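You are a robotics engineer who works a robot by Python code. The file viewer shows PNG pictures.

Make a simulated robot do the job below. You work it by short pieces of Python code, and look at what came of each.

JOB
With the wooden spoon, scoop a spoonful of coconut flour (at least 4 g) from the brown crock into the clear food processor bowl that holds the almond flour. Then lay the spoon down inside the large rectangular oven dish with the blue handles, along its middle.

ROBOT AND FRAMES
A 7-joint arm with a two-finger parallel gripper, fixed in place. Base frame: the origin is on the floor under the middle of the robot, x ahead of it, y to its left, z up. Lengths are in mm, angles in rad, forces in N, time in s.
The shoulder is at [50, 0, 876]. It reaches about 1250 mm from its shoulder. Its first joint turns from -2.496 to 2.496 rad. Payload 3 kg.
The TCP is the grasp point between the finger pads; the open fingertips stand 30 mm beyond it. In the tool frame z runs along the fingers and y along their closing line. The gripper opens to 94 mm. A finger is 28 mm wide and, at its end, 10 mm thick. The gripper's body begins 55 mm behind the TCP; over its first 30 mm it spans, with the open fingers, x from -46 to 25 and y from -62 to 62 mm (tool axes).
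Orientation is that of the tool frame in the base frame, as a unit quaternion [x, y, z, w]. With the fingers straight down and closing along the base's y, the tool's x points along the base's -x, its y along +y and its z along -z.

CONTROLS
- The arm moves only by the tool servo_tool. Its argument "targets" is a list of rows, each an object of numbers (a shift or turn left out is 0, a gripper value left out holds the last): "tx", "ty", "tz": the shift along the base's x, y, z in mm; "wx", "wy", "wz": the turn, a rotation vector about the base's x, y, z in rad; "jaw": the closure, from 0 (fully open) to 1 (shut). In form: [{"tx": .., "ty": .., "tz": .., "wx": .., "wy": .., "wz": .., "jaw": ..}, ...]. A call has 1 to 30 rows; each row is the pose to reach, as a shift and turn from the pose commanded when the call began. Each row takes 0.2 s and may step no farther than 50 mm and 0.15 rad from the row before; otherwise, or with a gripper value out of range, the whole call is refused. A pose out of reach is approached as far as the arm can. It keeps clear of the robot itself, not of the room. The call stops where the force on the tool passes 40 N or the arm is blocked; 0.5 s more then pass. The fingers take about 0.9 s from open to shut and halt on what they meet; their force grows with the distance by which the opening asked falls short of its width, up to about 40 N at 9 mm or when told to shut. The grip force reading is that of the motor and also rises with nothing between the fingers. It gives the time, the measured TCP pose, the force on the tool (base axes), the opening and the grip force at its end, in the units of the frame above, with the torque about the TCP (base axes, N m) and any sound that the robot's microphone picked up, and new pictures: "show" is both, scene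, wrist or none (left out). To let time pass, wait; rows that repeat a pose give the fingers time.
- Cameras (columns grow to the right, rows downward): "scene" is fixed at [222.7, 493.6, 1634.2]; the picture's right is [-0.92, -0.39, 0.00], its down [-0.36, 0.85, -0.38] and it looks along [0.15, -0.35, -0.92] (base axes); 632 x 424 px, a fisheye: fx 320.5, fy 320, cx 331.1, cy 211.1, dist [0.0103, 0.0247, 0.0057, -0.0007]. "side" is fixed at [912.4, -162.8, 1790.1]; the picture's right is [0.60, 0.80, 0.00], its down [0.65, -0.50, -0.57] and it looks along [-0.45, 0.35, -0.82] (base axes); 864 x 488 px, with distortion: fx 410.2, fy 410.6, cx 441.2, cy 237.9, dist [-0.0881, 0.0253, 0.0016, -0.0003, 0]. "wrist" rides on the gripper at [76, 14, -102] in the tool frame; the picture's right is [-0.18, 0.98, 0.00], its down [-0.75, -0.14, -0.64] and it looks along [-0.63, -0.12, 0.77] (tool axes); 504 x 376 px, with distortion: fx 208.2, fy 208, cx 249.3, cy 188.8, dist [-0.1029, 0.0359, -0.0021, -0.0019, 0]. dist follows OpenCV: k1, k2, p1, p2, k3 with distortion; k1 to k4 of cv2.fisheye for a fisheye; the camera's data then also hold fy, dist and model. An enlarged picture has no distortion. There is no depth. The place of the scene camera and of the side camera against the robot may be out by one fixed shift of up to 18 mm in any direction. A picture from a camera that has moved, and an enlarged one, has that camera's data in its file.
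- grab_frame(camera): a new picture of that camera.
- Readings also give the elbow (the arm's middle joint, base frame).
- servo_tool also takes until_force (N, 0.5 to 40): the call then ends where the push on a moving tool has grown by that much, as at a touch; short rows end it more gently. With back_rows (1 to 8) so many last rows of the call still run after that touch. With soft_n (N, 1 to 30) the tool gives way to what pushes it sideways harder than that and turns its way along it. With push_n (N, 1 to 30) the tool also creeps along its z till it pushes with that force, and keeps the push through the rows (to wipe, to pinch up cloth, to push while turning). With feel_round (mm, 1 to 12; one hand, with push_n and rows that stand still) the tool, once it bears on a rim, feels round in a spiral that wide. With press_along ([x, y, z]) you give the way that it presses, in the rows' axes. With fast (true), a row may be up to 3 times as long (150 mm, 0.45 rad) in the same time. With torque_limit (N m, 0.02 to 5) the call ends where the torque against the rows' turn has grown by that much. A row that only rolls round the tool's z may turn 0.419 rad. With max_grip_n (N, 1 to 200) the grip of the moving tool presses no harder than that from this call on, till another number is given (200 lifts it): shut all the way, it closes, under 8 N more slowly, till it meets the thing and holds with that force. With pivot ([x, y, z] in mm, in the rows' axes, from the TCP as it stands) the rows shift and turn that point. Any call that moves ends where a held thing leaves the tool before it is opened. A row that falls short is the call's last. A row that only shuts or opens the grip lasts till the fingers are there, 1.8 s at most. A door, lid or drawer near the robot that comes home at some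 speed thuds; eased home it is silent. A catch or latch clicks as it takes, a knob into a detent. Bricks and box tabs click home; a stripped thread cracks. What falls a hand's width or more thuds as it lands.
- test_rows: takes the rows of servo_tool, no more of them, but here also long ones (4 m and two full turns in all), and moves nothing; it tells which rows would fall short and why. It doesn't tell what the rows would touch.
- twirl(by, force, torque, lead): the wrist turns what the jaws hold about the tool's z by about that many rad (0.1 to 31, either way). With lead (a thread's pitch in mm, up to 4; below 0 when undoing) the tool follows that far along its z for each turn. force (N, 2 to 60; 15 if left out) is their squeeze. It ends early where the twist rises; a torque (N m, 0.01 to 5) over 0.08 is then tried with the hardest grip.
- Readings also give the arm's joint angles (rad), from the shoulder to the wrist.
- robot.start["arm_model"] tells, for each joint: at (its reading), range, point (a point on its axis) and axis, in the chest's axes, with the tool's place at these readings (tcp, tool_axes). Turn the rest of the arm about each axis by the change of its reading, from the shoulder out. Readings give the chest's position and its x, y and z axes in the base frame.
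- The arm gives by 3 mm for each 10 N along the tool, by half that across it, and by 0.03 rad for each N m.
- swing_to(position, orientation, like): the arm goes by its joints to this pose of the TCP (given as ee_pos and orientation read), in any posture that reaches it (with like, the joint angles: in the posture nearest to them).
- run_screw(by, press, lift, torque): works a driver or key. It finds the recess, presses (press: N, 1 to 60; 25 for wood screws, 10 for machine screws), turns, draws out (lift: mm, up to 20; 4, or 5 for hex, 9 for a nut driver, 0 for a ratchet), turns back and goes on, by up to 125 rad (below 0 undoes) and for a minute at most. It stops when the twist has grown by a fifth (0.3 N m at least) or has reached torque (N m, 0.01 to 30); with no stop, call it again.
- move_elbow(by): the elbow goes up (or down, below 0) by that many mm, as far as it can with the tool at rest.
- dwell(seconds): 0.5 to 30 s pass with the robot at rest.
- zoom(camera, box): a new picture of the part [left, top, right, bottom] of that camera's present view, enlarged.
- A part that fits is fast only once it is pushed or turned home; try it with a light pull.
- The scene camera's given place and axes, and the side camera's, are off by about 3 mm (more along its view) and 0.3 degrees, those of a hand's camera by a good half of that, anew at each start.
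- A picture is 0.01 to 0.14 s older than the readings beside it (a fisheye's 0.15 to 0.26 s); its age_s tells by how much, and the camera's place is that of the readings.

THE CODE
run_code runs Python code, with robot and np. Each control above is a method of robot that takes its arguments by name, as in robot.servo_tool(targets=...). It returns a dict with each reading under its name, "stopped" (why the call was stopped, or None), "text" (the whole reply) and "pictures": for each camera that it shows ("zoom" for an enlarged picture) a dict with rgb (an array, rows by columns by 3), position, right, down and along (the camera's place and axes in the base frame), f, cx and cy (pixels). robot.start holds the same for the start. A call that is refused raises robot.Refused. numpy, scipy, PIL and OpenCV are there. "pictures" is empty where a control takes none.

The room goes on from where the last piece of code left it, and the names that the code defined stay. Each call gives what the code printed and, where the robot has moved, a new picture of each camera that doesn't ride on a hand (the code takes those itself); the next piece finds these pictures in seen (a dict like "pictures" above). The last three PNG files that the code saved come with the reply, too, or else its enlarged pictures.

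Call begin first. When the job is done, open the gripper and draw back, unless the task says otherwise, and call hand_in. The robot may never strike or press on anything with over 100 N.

Request:
begin()

```text
The code runs in /workdir/runs/start0.
time_s: 0.0
ee_pos: [482.9, -168.6, 1261.4]
orientation: [0.0, 1.0, 0.0, 0.0]
wrist_force: [-0.7, -0.5, -0.8]
ft_torque: [0.0, -0.01, -0.04]
grip_width: 94.0
gripper_force: 0.1
joint angles: [0.382, 0.033, -0.007, 0.333, 0.014, 0.569, -0.379]
elbow: [235.2, -69.6, 1537.6]
chest position: [0.8, -0.3, 960.4]
chest axes: [[1.0, 0.0004, 0.0], [-0.0004, 1.0, 0.0], [0.0, 0.0, 1.0]]
at 0 s; pictures: scene, side
```

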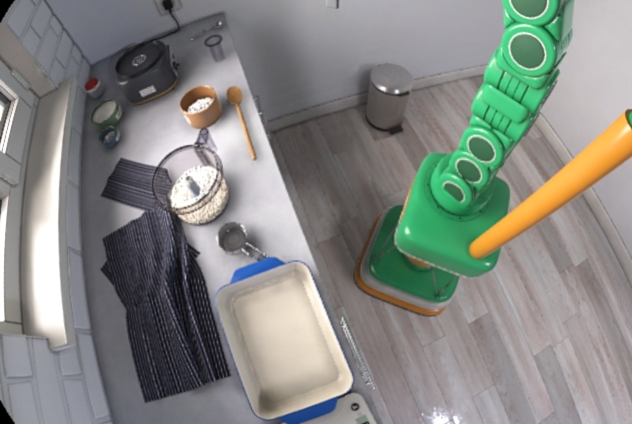

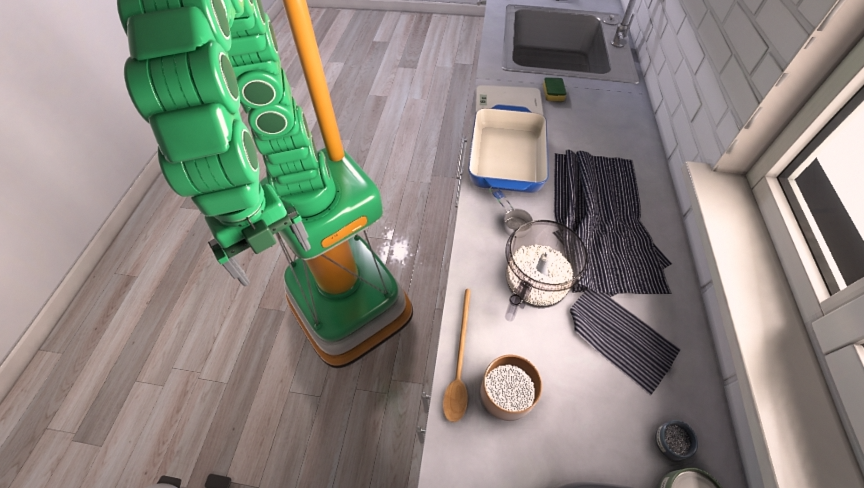

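```python
import numpy as np, cv2
from PIL import Image
s=robot.start
for k,v in s.items():
    if k!='pictures': print(k, v)
for k,v in s['pictures'].items():
    print(k,{a:(b if a!='rgb' else b.shape) for a,b in v.items()})
z1=robot.zoom(camera='side',box=[420,260,600,440])
z2=robot.zoom(camera='scene',box=[130,60,290,260])
w=robot.grab_frame(camera='wrist')
for z in (z1,z2,w):
  for k,v in z['pictures'].items():
    print(k,{a:(b if a!='rgb' else b.shape) for a,b in v.items()})
Image.fromarray(z1['pictures']['zoom']['rgb']).save('a.png')
Image.fromarray(z2['pictures']['zoom']['rgb']).save('b.png')
Image.fromarray(w['pictures']['wrist']['rgb']).save('c.png')
```

```text
stopped None
text time_s: 0.0
ee_pos: [482.9, -168.6, 1261.4]
orientation: [0.0, 1.0, 0.0, 0.0]
wrist_force: [-0.7, -0.5, -0.8]
ft_torque: [0.0, -0.01, -0.04]
grip_width: 94.0
gripper_force: 0.1
joint angles: [0.382, 0.033, -0.007, 0.333, 0.014, 0.569, -0.379]
elbow: [235.2, -69.6, 1537.6]
chest position: [0.8, -0.3, 960.4]
chest axes: [[1.0, 0.0004, 0.0], [-0.0004, 1.0, 0.0], [0.0, 0.0, 1.0]]
time_s 0.0
ee_pos [482.9, -168.6, 1261.4]
orientation [0.0, 1.0, 0.0, 0.0]
wrist_force [-0.7, -0.5, -0.8]
ft_torque [0.0, -0.01, -0.04]
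grip_width 94.0
gripper_force 0.1
joint angles [0.382, 0.033, -0.007, 0.333, 0.014, 0.569, -0.379]
elbow [235.2, -69.6, 1537.6]
chest position [0.8, -0.3, 960.4]
chest axes [[1.0, 0.0004, 0.0], [-0.0004, 1.0, 0.0], [0.0, 0.0, 1.0]]
arm_model {'at': [0.3817, 0.03334, -0.00681, 0.33371, 0.01379, 0.56898, -0.37874], 'range': [[-2.46091, 2.46091], [-0.41888, 0.64577], [-0.62832, 0.62832], [-0.29671, 0.64577], [-2.86234, 2.86234], [-0.68068, 0.68068], [-3.00197, 3.00197]], 'point': [[50.0, 0.0, -84.8], [57.5, -3.1, 163.6], [72.9, -8.6, 326.5], [234.2, -69.4, 578.0], [309.5, -99.4, 589.1], [483.1, -168.4, 495.2], [483.1, -168.4, 435.2]], 'axis': [[0.0, 0.0, -1.0], [1.1175, 2.7841, 0.0001], [1.8468, -0.7413, -0.1995], [1.4848, 3.7138, -0.054], [0.9207, -0.3661, 0.1354], [1.1085, 2.7877, 0.0006], [-0.0001, 0.0003, -1.0]], 'slides': [False, False, False, False, False, False, False], 'tcp': [483.0, -168.3, 300.2], 'tool_axes': [[-1.0, -0.0003, 0.0001], [-0.0003, 1.0, 0.0003], [-0.0001, 0.0003, -1.0]]}
scene {'position': array([ 222.7,  493.6, 1634.2]), 'right': array([-0.9194, -0.3934,  0.    ]), 'down': array([-0.3634,  0.8493, -0.3829]), 'along': array([ 0.1506, -0.352 , -0.9238]), 'f': 320.5, 'cx': 331.1, 'cy': 211.1, 'fy': 320.0, 'dist': array([ 0.0103,  0.0247,  0.0057, -0.0007]), 'model': 'fisheye', 'age_s': 0.202, 'rgb': (424, 632, 3)}
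wrist {'position': array([ 405.9, -153.1, 1362.9]), 'right': array([ 1.845e-01,  9.828e-01, -9.000e-04]), 'down': array([ 0.7542, -0.1409,  0.6413]), 'along': array([ 0.6301, -0.119 , -0.7673]), 'f': 208.2, 'cx': 249.3, 'cy': 188.8, 'fy': 208.0, 'dist': array([-0.1029,  0.0359, -0.0021, -0.0019,  0.    ]), 'model': 'radial', 'age_s': 0.041, 'rgb': (376, 504, 3)}
side {'position': array([ 912.4, -162.8, 1790.1]), 'right': array([0.6047, 0.7965, 0.    ]), 'down': array([ 0.6539, -0.4964, -0.5709]), 'along': array([-0.4547,  0.3452, -0.821 ]), 'f': 410.2, 'cx': 441.2, 'cy': 237.9, 'fy': 410.6, 'dist': array([-0.0881,  0.0253,  0.0016, -0.0003,  0.    ]), 'model': 'radial', 'age_s': 0.096, 'rgb': (488, 864, 3)}
zoom {'position': array([ 912.4, -162.8, 1790.1]), 'right': array([0.6047, 0.7965, 0.    ]), 'down': array([ 0.6539, -0.4964, -0.5709]), 'along': array([-0.4547,  0.3452, -0.821 ]), 'f': 1072.6, 'cx': 245.7, 'cy': -57.9, 'age_s': 0.096, 'rgb': (486, 864, 3)}
zoom {'position': array([ 222.7,  493.6, 1634.2]), 'right': array([-0.9194, -0.3934,  0.    ]), 'down': array([-0.3634,  0.8493, -0.3829]), 'along': array([ 0.1506, -0.352 , -0.9238]), 'f': 829.2, 'cx': 692.8, 'cy': 485.9, 'age_s': 0.202, 'rgb': (632, 632, 3)}
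wrist {'position': array([ 405.9, -153.1, 1362.9]), 'right': array([ 1.845e-01,  9.828e-01, -9.000e-04]), 'down': array([ 0.7542, -0.1409,  0.6413]), 'along': array([ 0.6301, -0.119 , -0.7673]), 'f': 208.2, 'cx': 249.3, 'cy': 188.8, 'fy': 208.0, 'dist': array([-0.1029,  0.0359, -0.0021, -0.0019,  0.    ]), 'model': 'radial', 'age_s': 0.041, 'rgb': (376, 504, 3)}
at 0 s; pictures: a.png, b.png, c.png
```

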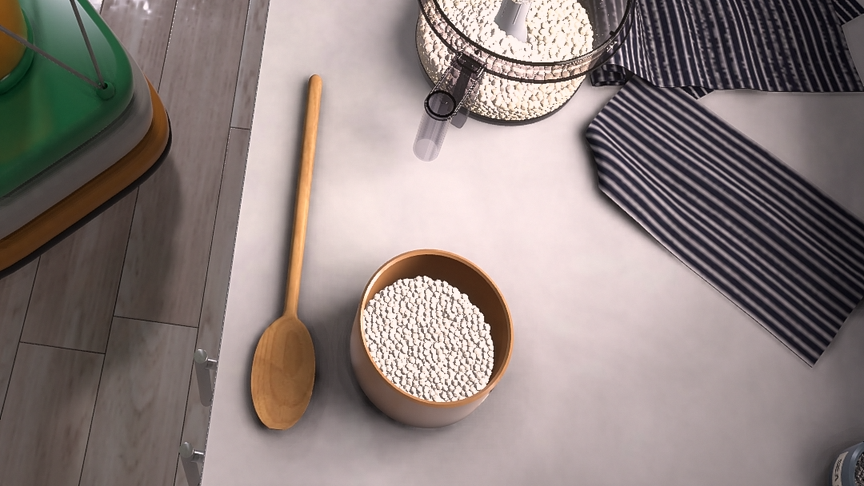

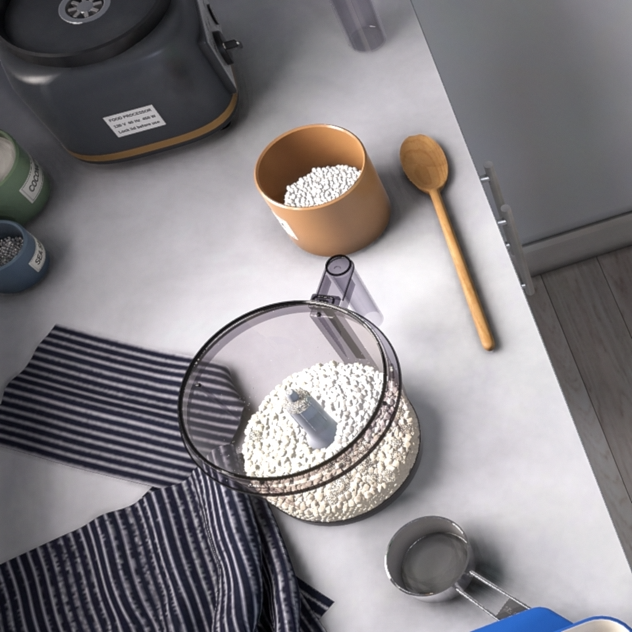

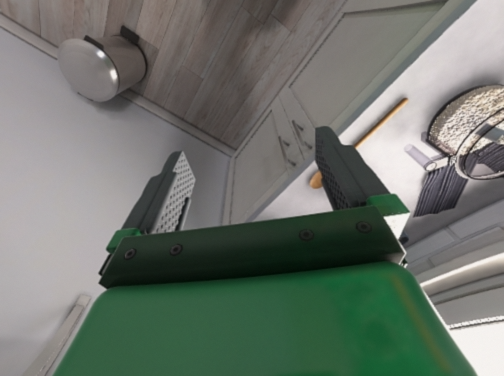

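```python
from scipy.spatial.transform import Rotation as Rot
from scipy.optimize import least_squares
def camR(c): return np.array([c['right'],c['down'],c['along']],float)
def Kof(c): return np.array([[c['f'],0,c['cx']],[0,c.get('fy',c['f']),c['cy']],[0,0,1.]])
def ray(c,uv):
    p=np.array(uv,float).reshape(1,1,2)
    if c.get('model')=='fisheye':
        n=cv2.fisheye.undistortPoints(p,Kof(c),np.array(c['dist'],float))[0,0]
    elif c.get('model')=='radial':
        n=cv2.undistortPointsIter(p,Kof(c),np.array(c['dist'],float),None,None,(cv2.TERM_CRITERIA_COUNT|cv2.TERM_CRITERIA_EPS,100,1e-9))[0,0]
    else:
        n=np.array([(uv[0]-c['cx'])/c['f'],(uv[1]-c['cy'])/c['f']])
    d=camR(c).T@np.array([n[0],n[1],1]); return d/np.linalg.norm(d)
def proj(c,P):
    P=np.atleast_2d(np.array(P,float)); Q=(P-np.array(c['position']))@camR(c).T
    if c.get('model')=='fisheye':
        return cv2.fisheye.projectPoints(Q.reshape(-1,1,3),np.zeros(3),np.zeros(3),Kof(c),np.array(c['dist'],float))[0][:,0]
    if c.get('model')=='radial':
        return cv2.projectPoints(Q.reshape(-1,1,3),np.zeros(3),np.zeros(3),Kof(c),np.array(c['dist'],float))[0][:,0]
    return np.c_[Q[:,0]/Q[:,2]*c['f']+c['cx'],Q[:,1]/Q[:,2]*c['f']+c['cy']]
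def tri(*obs):
    A=np.zeros((3,3));b=np.zeros(3)
    for c,uv in obs:
        d=ray(c,uv);M=np.eye(3)-np.outer(d,d);A+=M;b+=M@np.array(c['position'])
    P=np.linalg.solve(A,b)
    e=[np.linalg.norm(np.cross(P-c['position'],ray(c,uv))) for c,uv in obs]
    return P,np.round(e,1)
def onz(c,uv,z):
    d=ray(c,uv);p=np.array(c['position']);return p+d*(z-p[2])/d[2]
np.set_printoptions(precision=3,suppress=True,linewidth=150)
A=z1['pictures']['zoom'];B=z2['pictures']['zoom'];W=w['pictures']['wrist']
print('handle end',tri((A,(316,76)),(B,(490,348))), tri((A,(316,76)),(B,(490,348)),(W,(406,99))))
print('tip',tri((A,(277,429)),(B,(415,136))))
print('neck',tri((A,(291,316)),(B,(435,192))))
print('crock rim c',tri((A,(436,326)),(B,(311,167))))
print('fp handle',tri((A,(440,104)),(B,(339,266))))
SC=s['pictures']['scene'];SD=s['pictures']['side']
def zoom(cam,box,name=None):
    z=robot.zoom(camera=cam,box=list(box))['pictures']['zoom']
    if name: Image.fromarray(z['rgb']).save(name)
    return z
Z3=zoom('side',[440,80,600,240],'a.png')
Z4=zoom('scene',[200,240,384,424],'b.png')
Z5=zoom('scene',[80,20,260,160],'c.png')
```

```text
handle end (array([586.043, 164.051, 918.66 ]), array([1., 1.])) (array([587.361, 161.893, 915.285]), array([4.1, 0.3, 4. ]))
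tip (array([798.228, -48.447, 918.672]), array([1.5, 1.5]))
neck (array([738.706,  11.924, 916.759]), array([2., 2.]))
crock rim c (array([821.916,  78.391, 984.029]), array([2.1, 2.1]))
fp handle (array([ 702.03 ,  188.339, 1019.134]), array([1.5, 1.5]))
at 0 s; pictures: a.png, b.png, c.png
```

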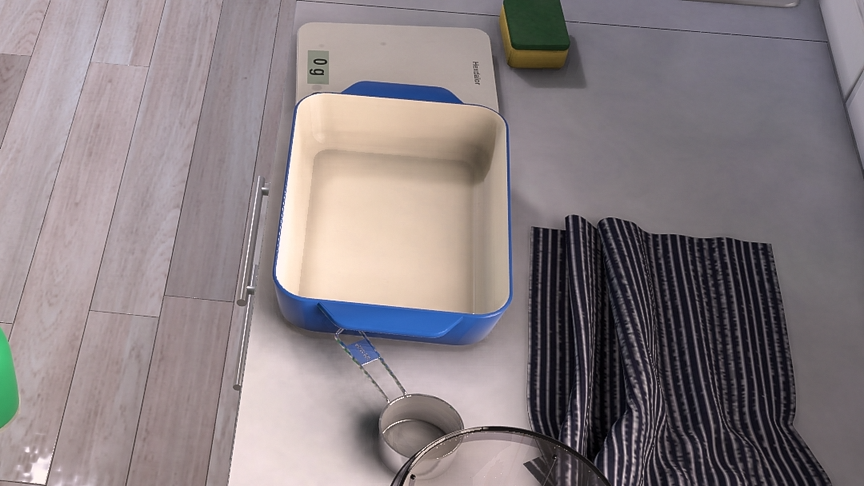

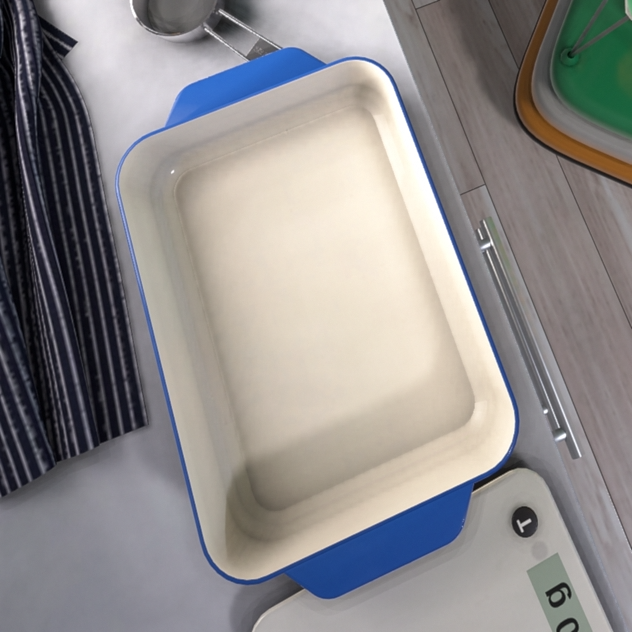

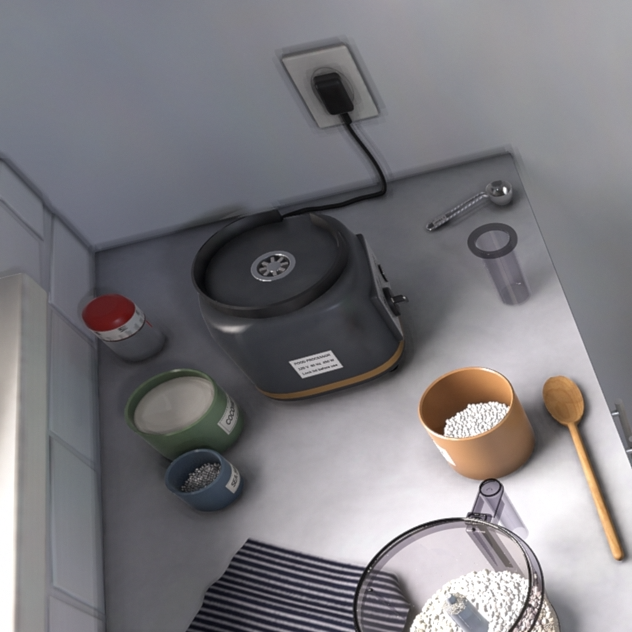

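```python
C1=zoom('side',[465,340,555,430],'a.png')
C2=zoom('scene',[170,75,250,140],'b.png')
C3=zoom('side',[490,210,600,325],'c.png')
```

```text
at 0 s; pictures: a.png, b.png, c.png
```

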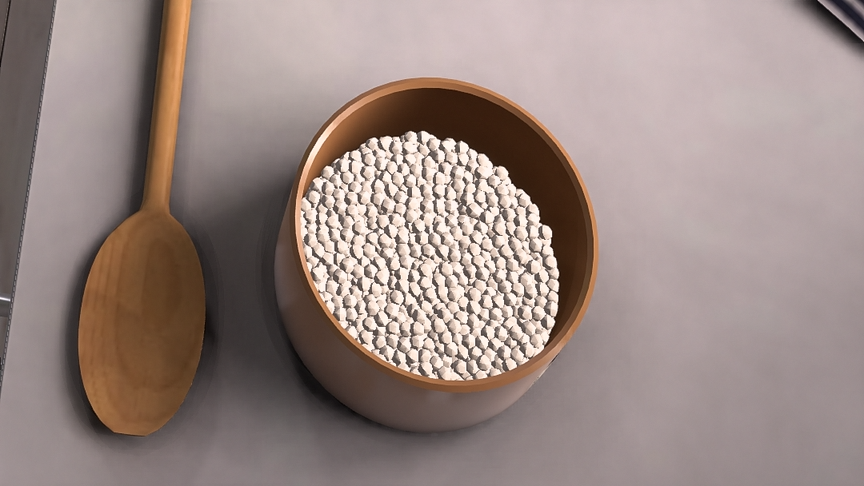

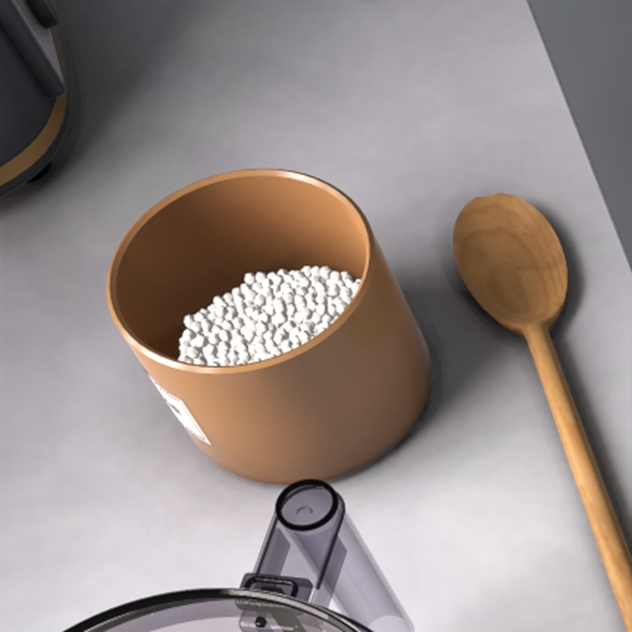

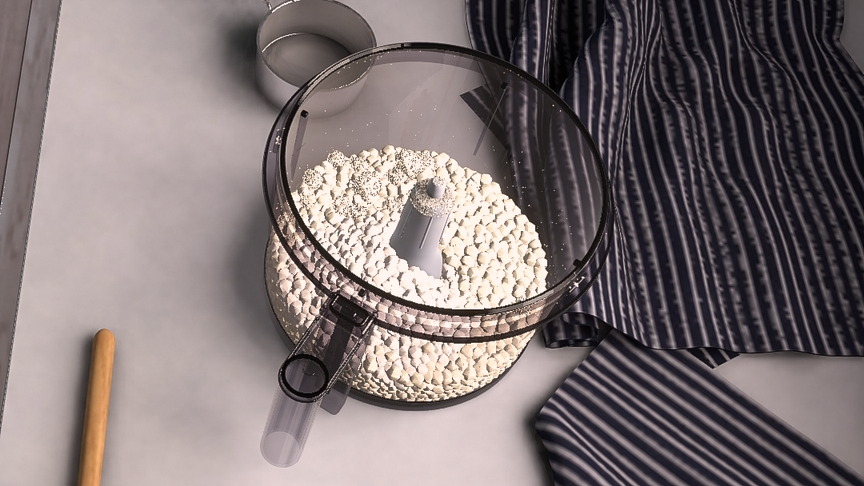

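```python
def fitcirc(obs,x0,fixr=None):
    def res(x):
        r=[]
        for c,pts in obs:
            for uv in pts:
                P=onz(c,uv,x[2]); r.append(np.hypot(P[0]-x[0],P[1]-x[1])-(x[3] if fixr is None else fixr))
        return r
    o=least_squares(res,x0); return o.x,np.round(o.fun,1)
print('crock outer',fitcirc([(C1,[(430,77),(598,250),(460,391),(294,215),(530,112),(575,335),(345,338),(330,120)]),(C2,[(260,169),(107,285),(215,374),(374,250),(340,192),(160,202),(140,351),(320,341)])],[822,78,984,56]))
print('crock inner',fitcirc([(C1,[(430,84),(592,250),(460,382),(300,215)]),(C2,[(260,176),(115,285),(215,366),(369,250)])],[822,78,984,56]))
print('flour',fitcirc([(C1,[(415,133),(350,152),(310,185),(480,152),(530,197),(556,260),(556,310)]),(C2,[(180,340),(205,303),(250,274),(310,267),(350,276)])],[822,78,950,50]))
print('fp rim',fitcirc([(C3,[(425,43),(610,205),(460,314),(279,155),(540,82),(330,70),(575,280),(330,262)]),(B,[(310,301),(182,405),(255,479),(390,370),(215,337),(350,440)])],[660,270,1040,80]))
print('post',tri((C3,(436,183)),(B,(295,393))))
# dish
for a,b in [((318,303),(165,125)),((463,316),(165,125)),((318,303),(328,64)),((341,93),(472,483)),((464,104),(283,574))]:
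    print(tri((Z3,a),(Z4,b)))
for uv in [(119,185),(200,540),(400,90),(517,410),(165,127),(328,64),(472,483),(283,574)]:
    print(uv,onz(Z4,uv,980))
```

```text
crock outer (array([821.556,  78.709, 985.503,  55.97 ]), array([ 0.4,  1.9,  0.7, -2.2,  1.7,  2.7, -1.7, -1.2,  0.7, -2.6, -0.8,  2.1,  1.5, -1.5, -2.3,  0.6]))
crock inner (array([821.285,  78.234, 985.339,  53.047]), array([ 0.7,  3.2,  0.6, -2. , -0.5, -2.5, -1.9,  2.4]))
flour (array([822.567,  78.774, 932.108,  52.186]), array([ 0.2, -1.1,  0.1,  0.3,  0.6,  0.5,  0.4, -2.5, -0.3,  1.6,  0.3, -0.2]))
fp rim (array([ 664.43 ,  318.421, 1037.896,   83.918]), array([ 1.3,  4.1, -0.1, -0.6,  2.6, -1. ,  3.5, -0.9,  0.5, -5. , -1.9,  4.5, -3.5, -3.8]))
post (array([ 662.424,  317.281, 1025.584]), array([3.4, 3.4]))
(array([416.013, 431.043, 998.976]), array([61.1, 61.1]))
(array([464.144, 481.552, 975.463]), array([2.2, 2.2]))
(array([371.706, 390.395, 973.073]), array([1.2, 1.2]))
(array([162.365, 601.46 , 977.294]), array([0.9, 0.9]))
(array([252.447, 693.18 , 975.928]), array([0.4, 0.4]))
(119, 185) [469.717 530.716 980.   ]
(200, 540) [308.462 696.478 980.   ]
(400, 90) [310.162 387.054 980.   ]
(517, 410) [150.432 550.417 980.   ]
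(165, 127) [460.132 481.332 980.   ]
(328, 64) [369.305 390.605 980.   ]
(472, 483) [162.026 600.376 980.   ]
(283, 574) [251.98  691.595 980.   ]
at 0 s; pictures: none, as the robot has not moved
```

```python
R0=np.diag([-1.,1,-1])
def Rsp(phi,th=0,ro=0):
    return Rot.from_euler('ZYX',[phi,th,ro],degrees=True).as_matrix()
def Rtool(phi,th=0,ro=0): return Rsp(phi,th,ro)@R0
cmd={'p':np.array(s['ee_pos'],float),'R':Rot.from_quat(s['orientation']).as_matrix()}
last=s
def row(p,R,jaw=None):
    d=np.array(p)-cmd['p']; wv=Rot.from_matrix(R@cmd['R'].T).as_rotvec()
    r=dict(tx=float(d[0]),ty=float(d[1]),tz=float(d[2]),wx=float(wv[0]),wy=float(wv[1]),wz=float(wv[2]))
    if jaw is not None: r['jaw']=float(jaw)
    return r
def test(poses):
    return robot.test_rows(targets=[row(p,R) for p,R in poses])['text']
for phi in [-135,-90,-45,0,45,90,135,180]:
    ps=[]
    for th,tip in [(0,[822,78,1080]),(35,[822,78,1030]),(70,[822,78,1000]),(70,[822,78,912]),(40,[822,78,912])]:
        S=Rsp(phi,th); ps.append((np.array(tip)-170*S[:,0]+22*S[:,2],S@R0))
    try: print(phi,test(ps))
    except Exception as e: print(phi,'ERR',e)
```

```text
-135 would fall short: row 1, 2 (row 1: joint 6 at its end (1 is at the shoulder); short by 170.0 mm and 0.663 rad; another posture of the arm reaches the last pose)
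-90 would fall short: row 1, 2 (row 1: joint 6 at its end (1 is at the shoulder); short by 21.0 mm and 0.052 rad; another posture of the arm reaches the last pose)
-45 would fall short: row 2, 3, 4, 5 (row 2: joint 6 at its end (1 is at the shoulder); short by 22.0 mm and 0.209 rad; no clear posture reaches the last pose from here; it does with the tool turned by [0.227, 0.035, -0.122] rad about the base axes)
0 would fall short: row 2, 3, 4, 5 (row 2: joint 6 at its end (1 is at the shoulder); short by 29.0 mm and 0.279 rad; no clear posture reaches the last pose from here; it does with the tool turned by [0.279, -0.367, -0.244] rad about the base axes)
45 would fall short: row 2, 3, 4, 5 (row 2: joint 6 at its end (1 is at the shoulder); short by 25.0 mm and 0.244 rad; no clear posture reaches the last pose from here; it does with the tool turned by [-0.14, -0.14, 0.175] rad about the base axes)
90 every row is in reach
135 would fall short: row 1, 2 (row 1: joint 6 at its end (1 is at the shoulder); short by 139.0 mm and 0.646 rad; another posture of the arm reaches the last pose)
180 would fall short: row 1, 2 (row 1: joint 6 at its end (1 is at the shoulder); short by 211.0 mm and 1.134 rad; another posture of the arm reaches the last pose)
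at 0 s; pictures: scene, side
```

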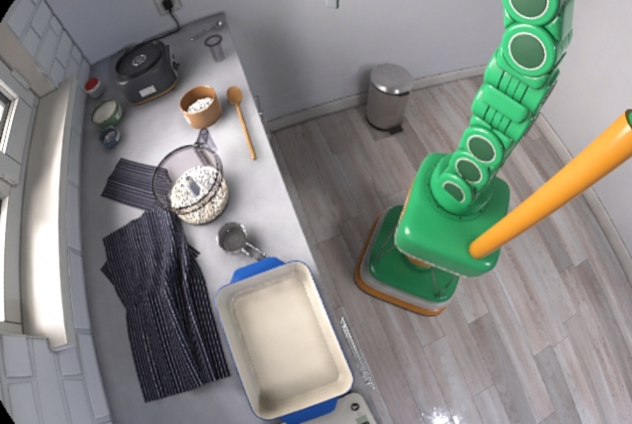

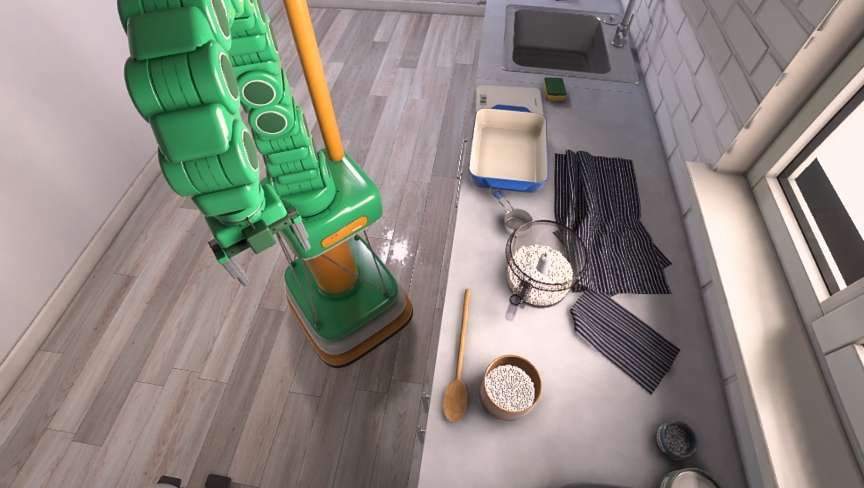

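```python
AM=s['arm_model'];q0=np.array(AM['at']);rng=np.array(AM['range']);PT=np.array(AM['point']);AX=np.array(AM['axis'])
CH=np.array(s['chest position']);CA=np.array(s['chest axes']).T
def fk(q,pts=False):
    R=np.eye(3);t=np.zeros(3);J=[]
    for i in range(7):
        J.append(CA@(R@PT[i]+t)+CH)
        Ri=Rot.from_rotvec(AX[i]*(q[i]-q0[i])).as_matrix()
        t=t+R@(PT[i]-Ri@PT[i]);R=R@Ri
    p=CA@(R@np.array(AM['tcp'])+t)+CH;Rt=CA@R@np.array(AM['tool_axes']).T
    return (p,Rt,np.array(J)) if pts else (p,Rt)
mult=np.linalg.norm(AX,axis=1)
def ik(p,R,qi,wreg=0.5):
    def res(q):
        pp,RR=fk(q)
        return np.r_[pp-p,300*Rot.from_matrix(RR@R.T).as_rotvec(),wreg*(q-qi)*mult]
    o=least_squares(res,np.clip(qi,rng[:,0]+1e-4,rng[:,1]-1e-4),bounds=(rng[:,0],rng[:,1]))
    return o.x,np.linalg.norm(o.fun[:6])
print(fk(q0))
for phi in [-135,-110,-90,-70,-45,45,70,90,110,135]:
    q=q0.copy();print(phi)
    for th,tip in [(0,[822,78,1080]),(35,[822,78,1030]),(70,[822,78,1000]),(70,[822,78,912]),(40,[822,78,912]),(10,[822,78,1000])]:
        S=Rsp(phi,th); q,e=ik(np.array(tip)-170*S[:,0]+22*S[:,2],S@R0,q)
        print('   ',th,q,round(e,1),fk(q,True)[2][3].round())
```

```text
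(array([ 483.867, -168.407, 1260.6  ]), array([[-1.   , -0.001, -0.   ],
       [-0.001,  1.   ,  0.   ],
       [ 0.   ,  0.   , -1.   ]]))
-135
    0 [-0.216  0.351 -0.001 -0.027  0.001  0.639  2.576] 155.9 [ 495.   99. 1211.]
    35 [-0.132  0.34   0.048 -0.021  0.343  0.542  2.534] 55.3 [ 501.   34. 1224.]
    70 [-0.011  0.461  0.125 -0.2    0.902  0.537  2.625] 0.0 [ 502.  -61. 1059.]
    70 [-0.006  0.512  0.126 -0.213  0.933  0.512  2.563] 0.0 [487. -64. 993.]
    40 [-0.106  0.388  0.054 -0.018  0.425  0.494  2.45 ] 25.0 [ 512.   21. 1159.]
    10 [-0.197  0.371  0.012 -0.027  0.09   0.591  2.576] 120.9 [ 503.   84. 1183.]
-110
    0 [-0.276  0.346 -0.001 -0.027  0.001  0.668  2.2  ] 114.4 [ 487.  125. 1216.]
    35 [-0.146  0.338  0.072 -0.013  0.505  0.599  2.17 ] 51.9 [ 501.   28. 1227.]
    70 [-0.019  0.371  0.169  0.014  1.085  0.564  1.926] 0.0 [ 498.  -80. 1176.]
    70 [-0.092  0.435  0.218 -0.032  1.131  0.572  1.909] 0.0 [ 498.  -72. 1090.]
    40 [-0.111  0.387  0.076 -0.008  0.597  0.559  2.068] 28.7 [ 512.   11. 1160.]
    10 [-0.246  0.367  0.019 -0.026  0.138  0.629  2.202] 87.7 [ 498.  102. 1188.]
-90
    0 [-0.308  0.334 -0.001 -0.01   0.002  0.681  1.883] 71.7 [ 479.  138. 1233.]
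    35 [-0.151  0.335  0.084 -0.007  0.587  0.659  1.891] 48.7 [ 500.   24. 1229.]
    70 [0.07  0.366 0.119 0.042 1.181 0.627 1.748] 41.5 [ 497.  -94. 1186.]
    70 [0.074 0.404 0.116 0.041 1.173 0.618 1.642] 35.1 [ 502.  -95. 1135.]
    40 [-0.112  0.386  0.086 -0.002  0.669  0.625  1.79 ] 31.9 [ 511.    6. 1162.]
    10 [-0.271  0.364  0.024 -0.025  0.166  0.669  1.887] 53.8 [ 495.  111. 1193.]
-70
    0 [-0.319  0.31  -0.001  0.028  0.002  0.681  1.544] 27.1 [ 469.  139. 1264.]
    35 [-0.069  0.311  0.036  0.043  0.641  0.681  1.565] 49.1 [ 492.   12. 1262.]
    70 [0.155 0.36  0.057 0.065 1.238 0.681 1.59 ] 86.0 [ 497. -100. 1197.]
    70 [0.13  0.397 0.071 0.057 1.18  0.681 1.493] 78.5 [ 502.  -97. 1147.]
    40 [-0.081  0.376  0.068  0.018  0.686  0.681  1.5  ] 35.5 [ 510.    2. 1175.]
    10 [-0.261  0.343  0.016  0.012  0.179  0.681  1.543] 18.4 [ 490.  109. 1221.]
-45
    0 [-0.21   0.243 -0.057  0.145  0.087  0.61   1.094] 0.0 [ 439.  114. 1347.]
    35 [ 0.017  0.266 -0.026  0.126  0.595  0.681  1.071] 68.7 [ 470.    7. 1320.]
    70 [ 0.352  0.33  -0.109  0.115  1.293  0.681  1.31 ] 167.7 [ 487.  -98. 1235.]
    70 [ 0.297  0.358 -0.079  0.119  1.143  0.681  1.175] 155.6 [ 497.  -92. 1200.]
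    40 [ 0.03   0.329 -0.018  0.105  0.614  0.681  1.025] 57.2 [ 499.   -3. 1240.]
    10 [-0.009  0.282 -0.14   0.113  0.351  0.634  1.101] 0.0 [ 470.   78. 1294.]
45
    0 [ 0.139  0.215 -0.052  0.196  0.084  0.569 -0.849] 0.0 [ 434.  -25. 1379.]
    35 [-0.196  0.248  0.02   0.155 -0.489  0.681 -0.827] 81.5 [ 453.   70. 1342.]
    70 [-0.515  0.305  0.107  0.15  -1.164  0.681 -1.095] 210.6 [ 457.  164. 1267.]
    70 [-0.46   0.333  0.078  0.151 -1.004  0.681 -0.966] 194.9 [ 470.  162. 1232.]
    40 [-0.22   0.31   0.022  0.135 -0.513  0.681 -0.792] 71.2 [ 484.   85. 1264.]
    10 [-0.187  0.256  0.131  0.162 -0.319  0.608 -0.833] 0.0 [ 463.    8. 1326.]
70
    0 [ 0.118  0.295 -0.002  0.052  0.002  0.681 -1.335] 3.0 [ 482.  -50. 1284.]
    35 [-0.185  0.29  -0.     0.083 -0.642  0.681 -1.345] 56.1 [ 475.   80. 1290.]
    70 [-0.466  0.348  0.031  0.091 -1.281  0.681 -1.465] 120.8 [ 463.  190. 1215.]
    70 [-0.434  0.38   0.013  0.087 -1.185  0.681 -1.356] 111.5 [ 472.  188. 1171.]
    40 [-0.185  0.354 -0.021  0.061 -0.669  0.681 -1.286] 43.2 [ 497.   95. 1207.]
    10 [ 0.046  0.325 -0.01   0.043 -0.174  0.681 -1.327] 0.9 [ 498.  -15. 1244.]
90
    0 [ 0.122  0.321 -0.001  0.011  0.002  0.681 -1.689] 45.8 [ 493.  -53. 1250.]
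    35 [-0.075  0.326 -0.07   0.013 -0.616  0.681 -1.713] 47.4 [ 492.   71. 1242.]
    70 [-0.265  0.367 -0.123  0.045 -1.197  0.674 -1.675] 66.4 [ 469.  181. 1185.]
    70 [-0.267  0.403 -0.119  0.042 -1.171  0.666 -1.571] 59.9 [ 474.  182. 1136.]
    40 [-0.082  0.385 -0.092 -0.    -0.682  0.666 -1.633] 33.8 [ 503.   87. 1163.]
    10 [ 0.075  0.355 -0.024 -0.01  -0.172  0.681 -1.692] 32.8 [ 506.  -21. 1205.]
110
    0 [ 0.101  0.342 -0.001 -0.023  0.001  0.681 -2.017] 90.3 [ 501.  -45. 1222.]
    35 [-0.046  0.336 -0.082 -0.009 -0.555  0.633 -2.007] 50.1 [ 496.   65. 1228.]
    70 [-0.263  0.365 -0.122  0.039 -1.156  0.594 -1.806] 23.6 [ 470.  180. 1187.]
    70 [-0.269  0.405 -0.119  0.04  -1.163  0.584 -1.696] 17.1 [ 474.  182. 1135.]
    40 [-0.084  0.386 -0.086 -0.004 -0.644  0.596 -1.904] 30.6 [ 504.   84. 1161.]
    10 [ 0.067  0.365 -0.025 -0.026 -0.153  0.651 -2.021] 68.7 [ 509.  -17. 1191.]
135
    0 [ 0.05   0.349 -0.001 -0.027  0.001  0.651 -2.403] 138.8 [ 505.  -22. 1213.]
    35 [-0.056  0.339 -0.063 -0.017 -0.422  0.566 -2.362] 53.9 [ 498.   59. 1225.]
    70 [-0.141  0.436 -0.179 -0.13  -1.05   0.556 -2.354] 0.0 [ 479.  156. 1091.]
    70 [-0.139  0.487 -0.185 -0.145 -1.097  0.536 -2.287] 0.0 [ 468.  157. 1024.]
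    40 [-0.087  0.388 -0.069 -0.014 -0.514  0.521 -2.266] 26.7 [ 506.   77. 1159.]
    10 [ 0.026  0.37  -0.018 -0.026 -0.112  0.607 -2.404] 107.2 [ 510.   -2. 1185.]
at 0 s; pictures: none, as the robot has not moved
```

```python
LOG=[]
def meas(r): return np.array(r['ee_pos'],float),Rot.from_quat(r['orientation']).as_matrix()
def brief(r):
    print('t',r['time_s'],'p',r['ee_pos'],'F',r['wrist_force'],'T',r['ft_torque'],'w',r['grip_width'],'gf',r['gripper_force'],'q',r['joint angles'],'el',r['elbow'],'STOP' if r['stopped'] else '',r['stopped'] or '')
    if 'sound' in r['text'].lower(): print(r['text'])
def run(poses,jaw=None,quiet=False,**kw):
    global last
    for i in range(0,len(poses),30):
        ch=poses[i:i+30]
        r=robot.servo_tool(targets=[row(p,R,jaw) for p,R in ch],**kw); last=r; LOG.append(r)
        if r['stopped']:
            cmd['p'],cmd['R']=meas(r); brief(r); return r
        cmd['p'],cmd['R']=np.array(ch[-1][0],float),np.array(ch[-1][1])
    if not quiet: brief(r)
    return r
def interp(p0,R_0,p1,R1,step=30,astep=0.1,ease=True):
    p0=np.array(p0,float);p1=np.array(p1,float)
    wv=Rot.from_matrix(R1@R_0.T).as_rotvec()
    k=1.57 if ease else 1
    n=max(1,int(np.ceil(k*max(np.linalg.norm(p1-p0)/step,np.linalg.norm(wv)/astep))))
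    ts=np.arange(1,n+1)/n
    if ease: ts=(1-np.cos(np.pi*ts))/2
    return [(p0+(p1-p0)*t,Rot.from_rotvec(wv*t).as_matrix()@R_0) for t in ts]
def go(p,R=None,step=40,astep=0.12,jaw=None,ease=True,**kw):
    R=cmd['R'] if R is None else R
    return run(interp(cmd['p'],cmd['R'],p,R,step,astep,ease),jaw,**kw)
def wrist(name=None,up=2):
    c=robot.grab_frame(camera='wrist')['pictures']['wrist']
    if name: Image.fromarray(c['rgb']).resize((504*up,376*up),Image.BICUBIC).save(name)
    return c
print(test([([640,40,1130],Rtool(-45))]))
go([640,40,1130],Rtool(-45))
W1=wrist('a.png')
print(W1['position'],cmd['p'],meas(last))
```

```text
every row is in reach
t 2.9 p [641.5, 40.8, 1129.0] F [1.0, 0.3, -0.2] T [0.0, 0.01, 0.02] w 94.0 gf 0.1 q [0.26, 0.122, -0.246, 0.309, 0.457, 0.501, 0.681] el [384.0, 67.8, 1449.1]  
[ 596.1  104.4 1230.8] [ 640.   40. 1130.] (array([ 641.5,   40.8, 1129. ]), array([[-0.708,  0.706,  0.002],
       [ 0.706,  0.708, -0.001],
       [-0.002,  0.001, -1.   ]]))
at 3 s; pictures: scene, side, a.png
```

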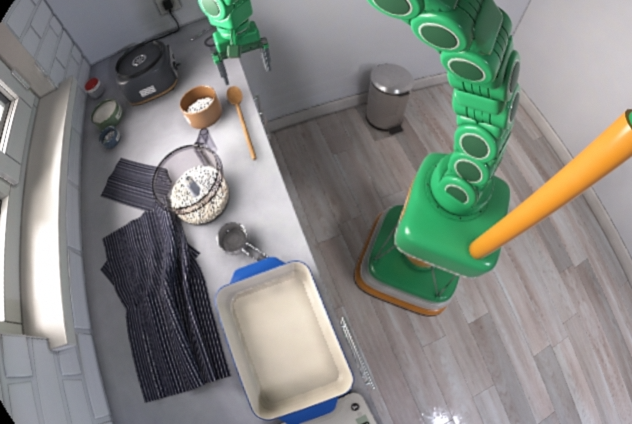

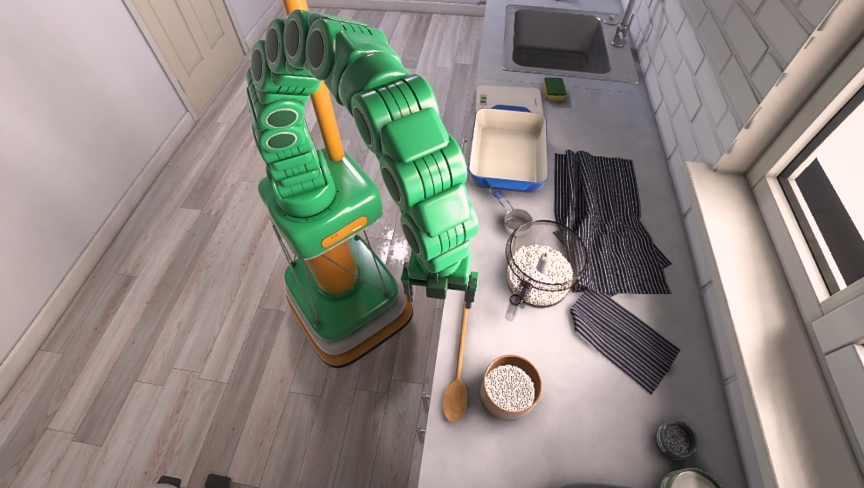

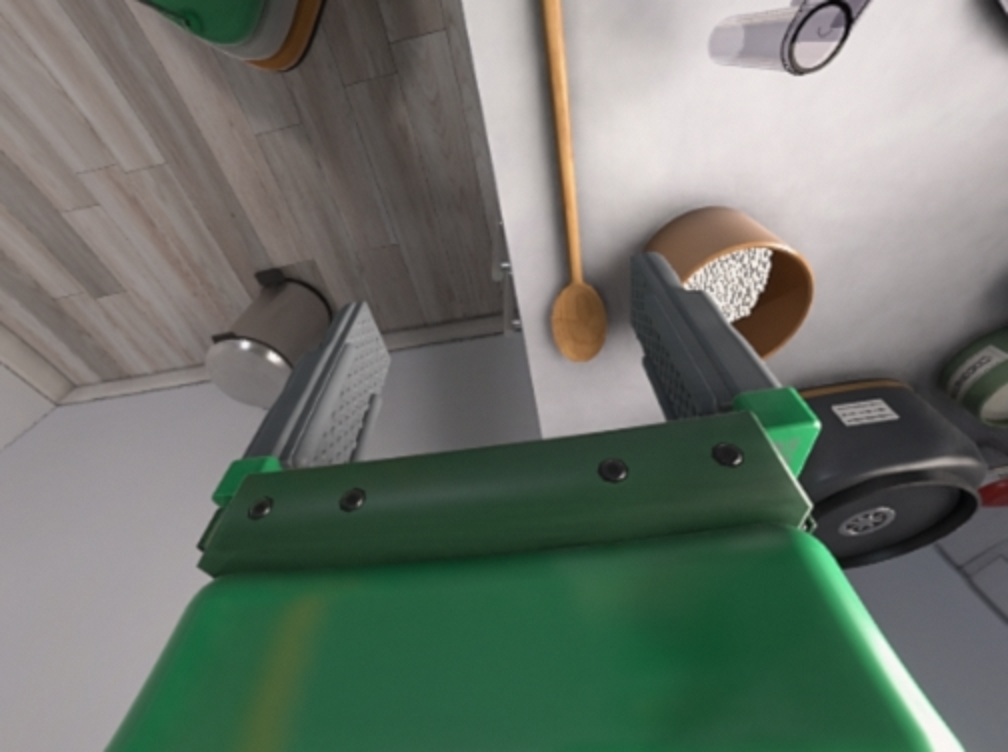

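```python
W1z=zoom('wrist',[250,60,420,200])
go([770,70,1110],Rtool(-45))
W2=wrist('a.png')
go([570,110,1060],Rtool(-45))
W3=wrist('b.png')
Image.fromarray(W1z['rgb']).save('c.png')
```

```text
t 4.6 p [772.5, 70.7, 1110.0] F [0.3, -0.5, 0.1] T [-0.02, 0.0, 0.01] w 94.0 gf 0.0 q [0.323, 0.267, -0.255, 0.122, 0.353, 0.59, 0.918] el [503.5, 35.3, 1376.1]  
t 6.8 p [569.4, 110.6, 1059.3] F [0.3, 0.7, 0.5] T [-0.03, -0.02, 0.01] w 94.0 gf 0.0 q [0.075, 0.08, -0.298, 0.414, 0.614, 0.419, 0.661] el [331.9, 137.4, 1428.2]
at 7 s; pictures: scene, side, a.png, b.png, c.png
```

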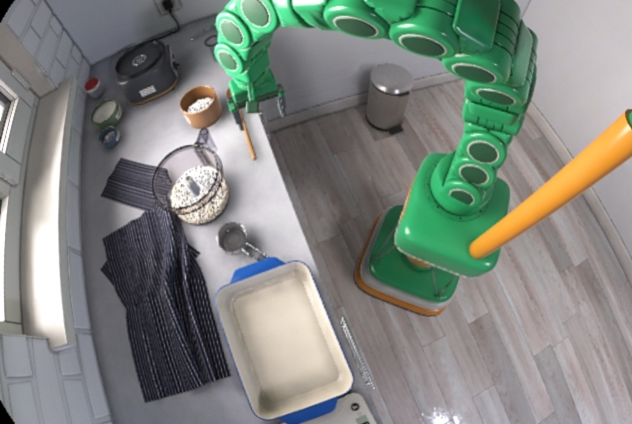

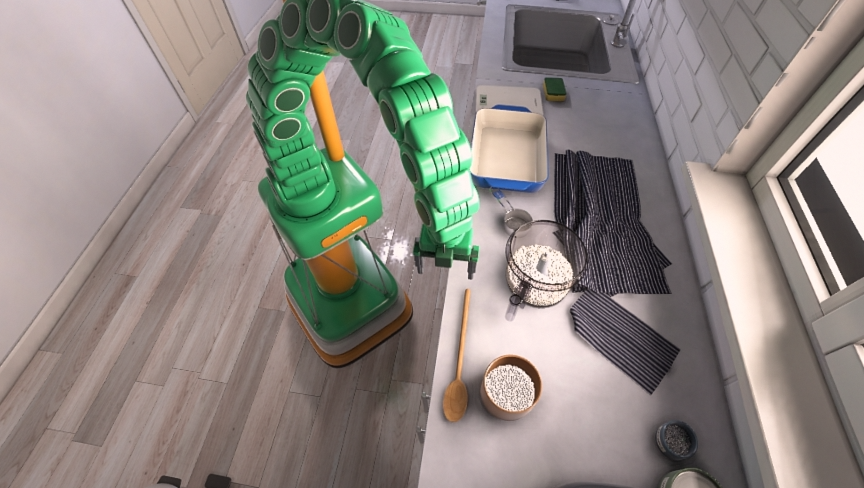

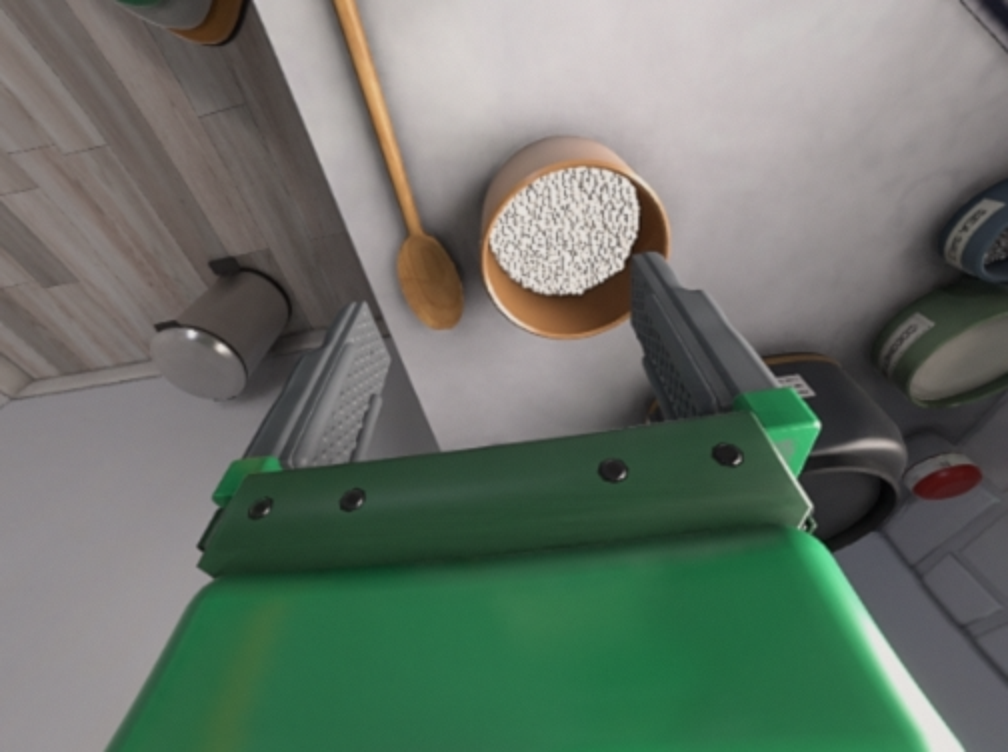

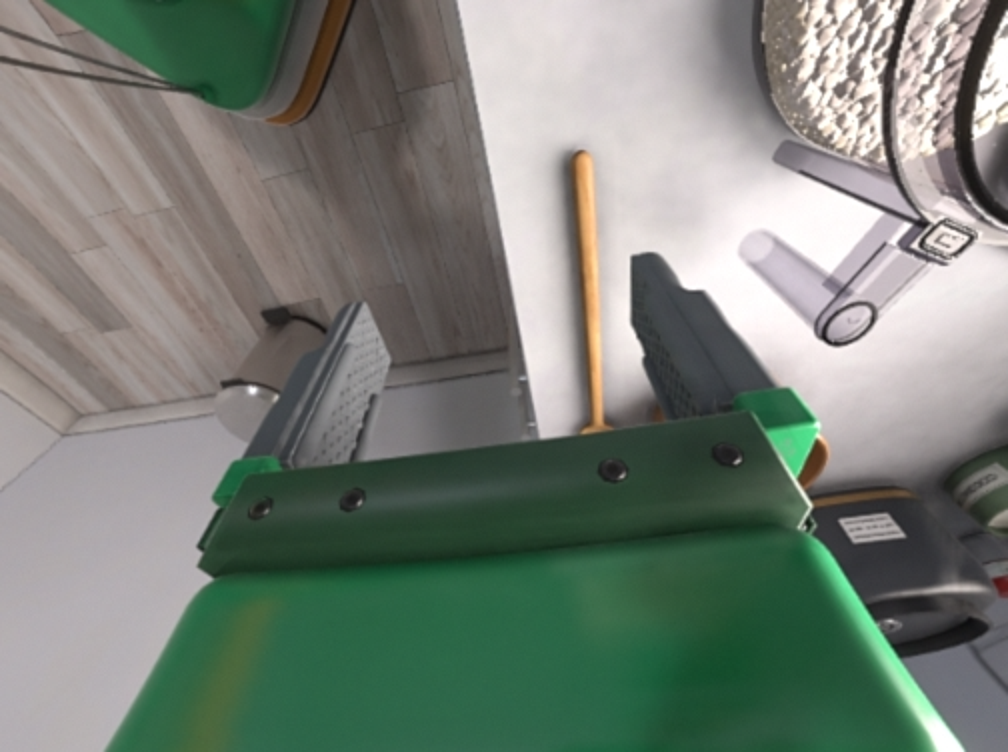

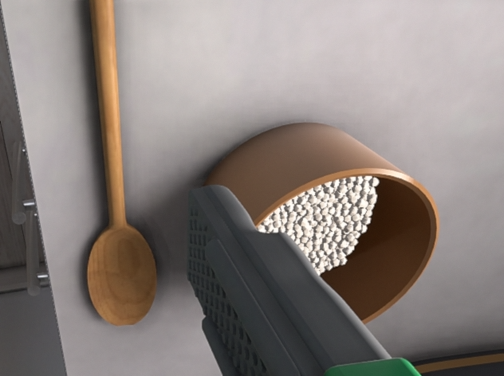

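```python
h=lambda *p:[((u+.5)/2-.5,(v+.5)/2-.5) for u,v in p]
print('neck',tri((W1,h((577,283))[0]),(W2,h((417,235))[0]),(W3,h((597,426))[0])))
print('tip',tri((W1,h((580,361))[0]),(W2,h((443,329))[0])))
print('fp handle',tri((W1,h((818,37))[0]),(W3,h((847,323))[0])))
print('end',onz(W3,h((582,151))[0],915),onz(W3,h((582,151))[0],910))
print('crock',fitcirc([(W2,h((570,161),(481,255),(565,339),(670,235),(510,194),(640,180),(510,314),(625,322))),(W1z,[(360,168),(438,235),(410,286),(290,195),(415,183),(372,318)])],[822,78,985,56]))
print('flour',fitcirc([(W2,h((565,295),(520,285),(610,277),(639,215),(630,255),(495,260))),(W1z,[(378,185),(372,220),(352,255),(328,270)])],[822,78,935,52]))
ph=[onz(W3,p,914) for p in h((583,180),(588,260),(593,340),(596,410))]+[onz(W1,p,914) for p in h((552,5),(563,130),(573,240))]+[onz(W2,p,914) for p in h((346,5),(378,110),(408,205))]
for P in ph: print(P,(P[0]+P[1])*.7071)
```

```text
neck (array([741.585,   8.536, 917.75 ]), array([0.8, 0.7, 0.3]))
tip (array([797.793, -51.818, 918.087]), array([0.5, 0.5]))
fp handle (array([ 704.619,  184.889, 1015.042]), array([0.2, 0.2]))
end [589.74  161.533 915.   ] [591.052 161.291 910.   ]
crock (array([824.65 ,  74.254, 979.853,  55.85 ]), array([ 0.5,  1.3,  1. , -0.3, -0. , -0.7, -1.7,  1.1,  0.9,  0.8, -0.7, -1.3, -0.2, -0.9]))
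flour (array([822.378,  74.437, 930.682,  52.366]), array([-0.4, -0.3,  0.2, -0.6,  0.9,  0.5, -0.2, -0.5,  1.9, -1.5]))
[600.485 150.233 914.   ] 530.8324894253734
[635.243 115.348 914.   ] 530.7430953949817
[679.931  71.208 914.   ] 531.1301946847557
[730.955  19.931 914.   ] 530.9514764862741
[611.592 138.621 914.   ] 530.4757000980044
[659.208  90.53  914.   ] 530.1398387226498
[715.387  34.635 914.   ] 530.3408580728318
[646.984 102.051 914.   ] 529.6428464399195
[683.515  64.802 914.   ] 529.135146990434
[726.517  22.159 914.   ] 529.3890350089929
at 7 s; pictures: none, as the robot has not moved
```

```python
go([679.5,70.8,1060],Rtool(-45),jaw=0.55)
go([679.5,70.8,975],Rtool(-45),step=25)
W4=wrist('a.png')
print(meas(last))
for v in (60,120,180):
    pass
zz=zoom('side',[400,250,560,430],'b.png')
```

```text
t 8.3 p [679.4, 71.9, 1061.7] F [0.2, -0.1, 0.6] T [0.02, -0.02, 0.01] w 41.8 gf 0.0 q [0.253, 0.164, -0.288, 0.298, 0.508, 0.468, 0.737] el [426.8, 83.7, 1403.0]  
t 9.8 p [680.3, 70.1, 976.1] F [0.3, -0.3, 0.3] T [-0.03, 0.01, -0.02] w 41.8 gf 0.1 q [0.204, 0.187, -0.291, 0.342, 0.527, 0.394, 0.7] el [449.8, 88.6, 1362.4]  
(array([680.3,  70.1, 976.1]), array([[-0.708,  0.706,  0.   ],
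       [ 0.706,  0.708,  0.   ],
       [ 0.   ,  0.   , -1.   ]]))
at 10 s; pictures: scene, side, a.png, b.png
```

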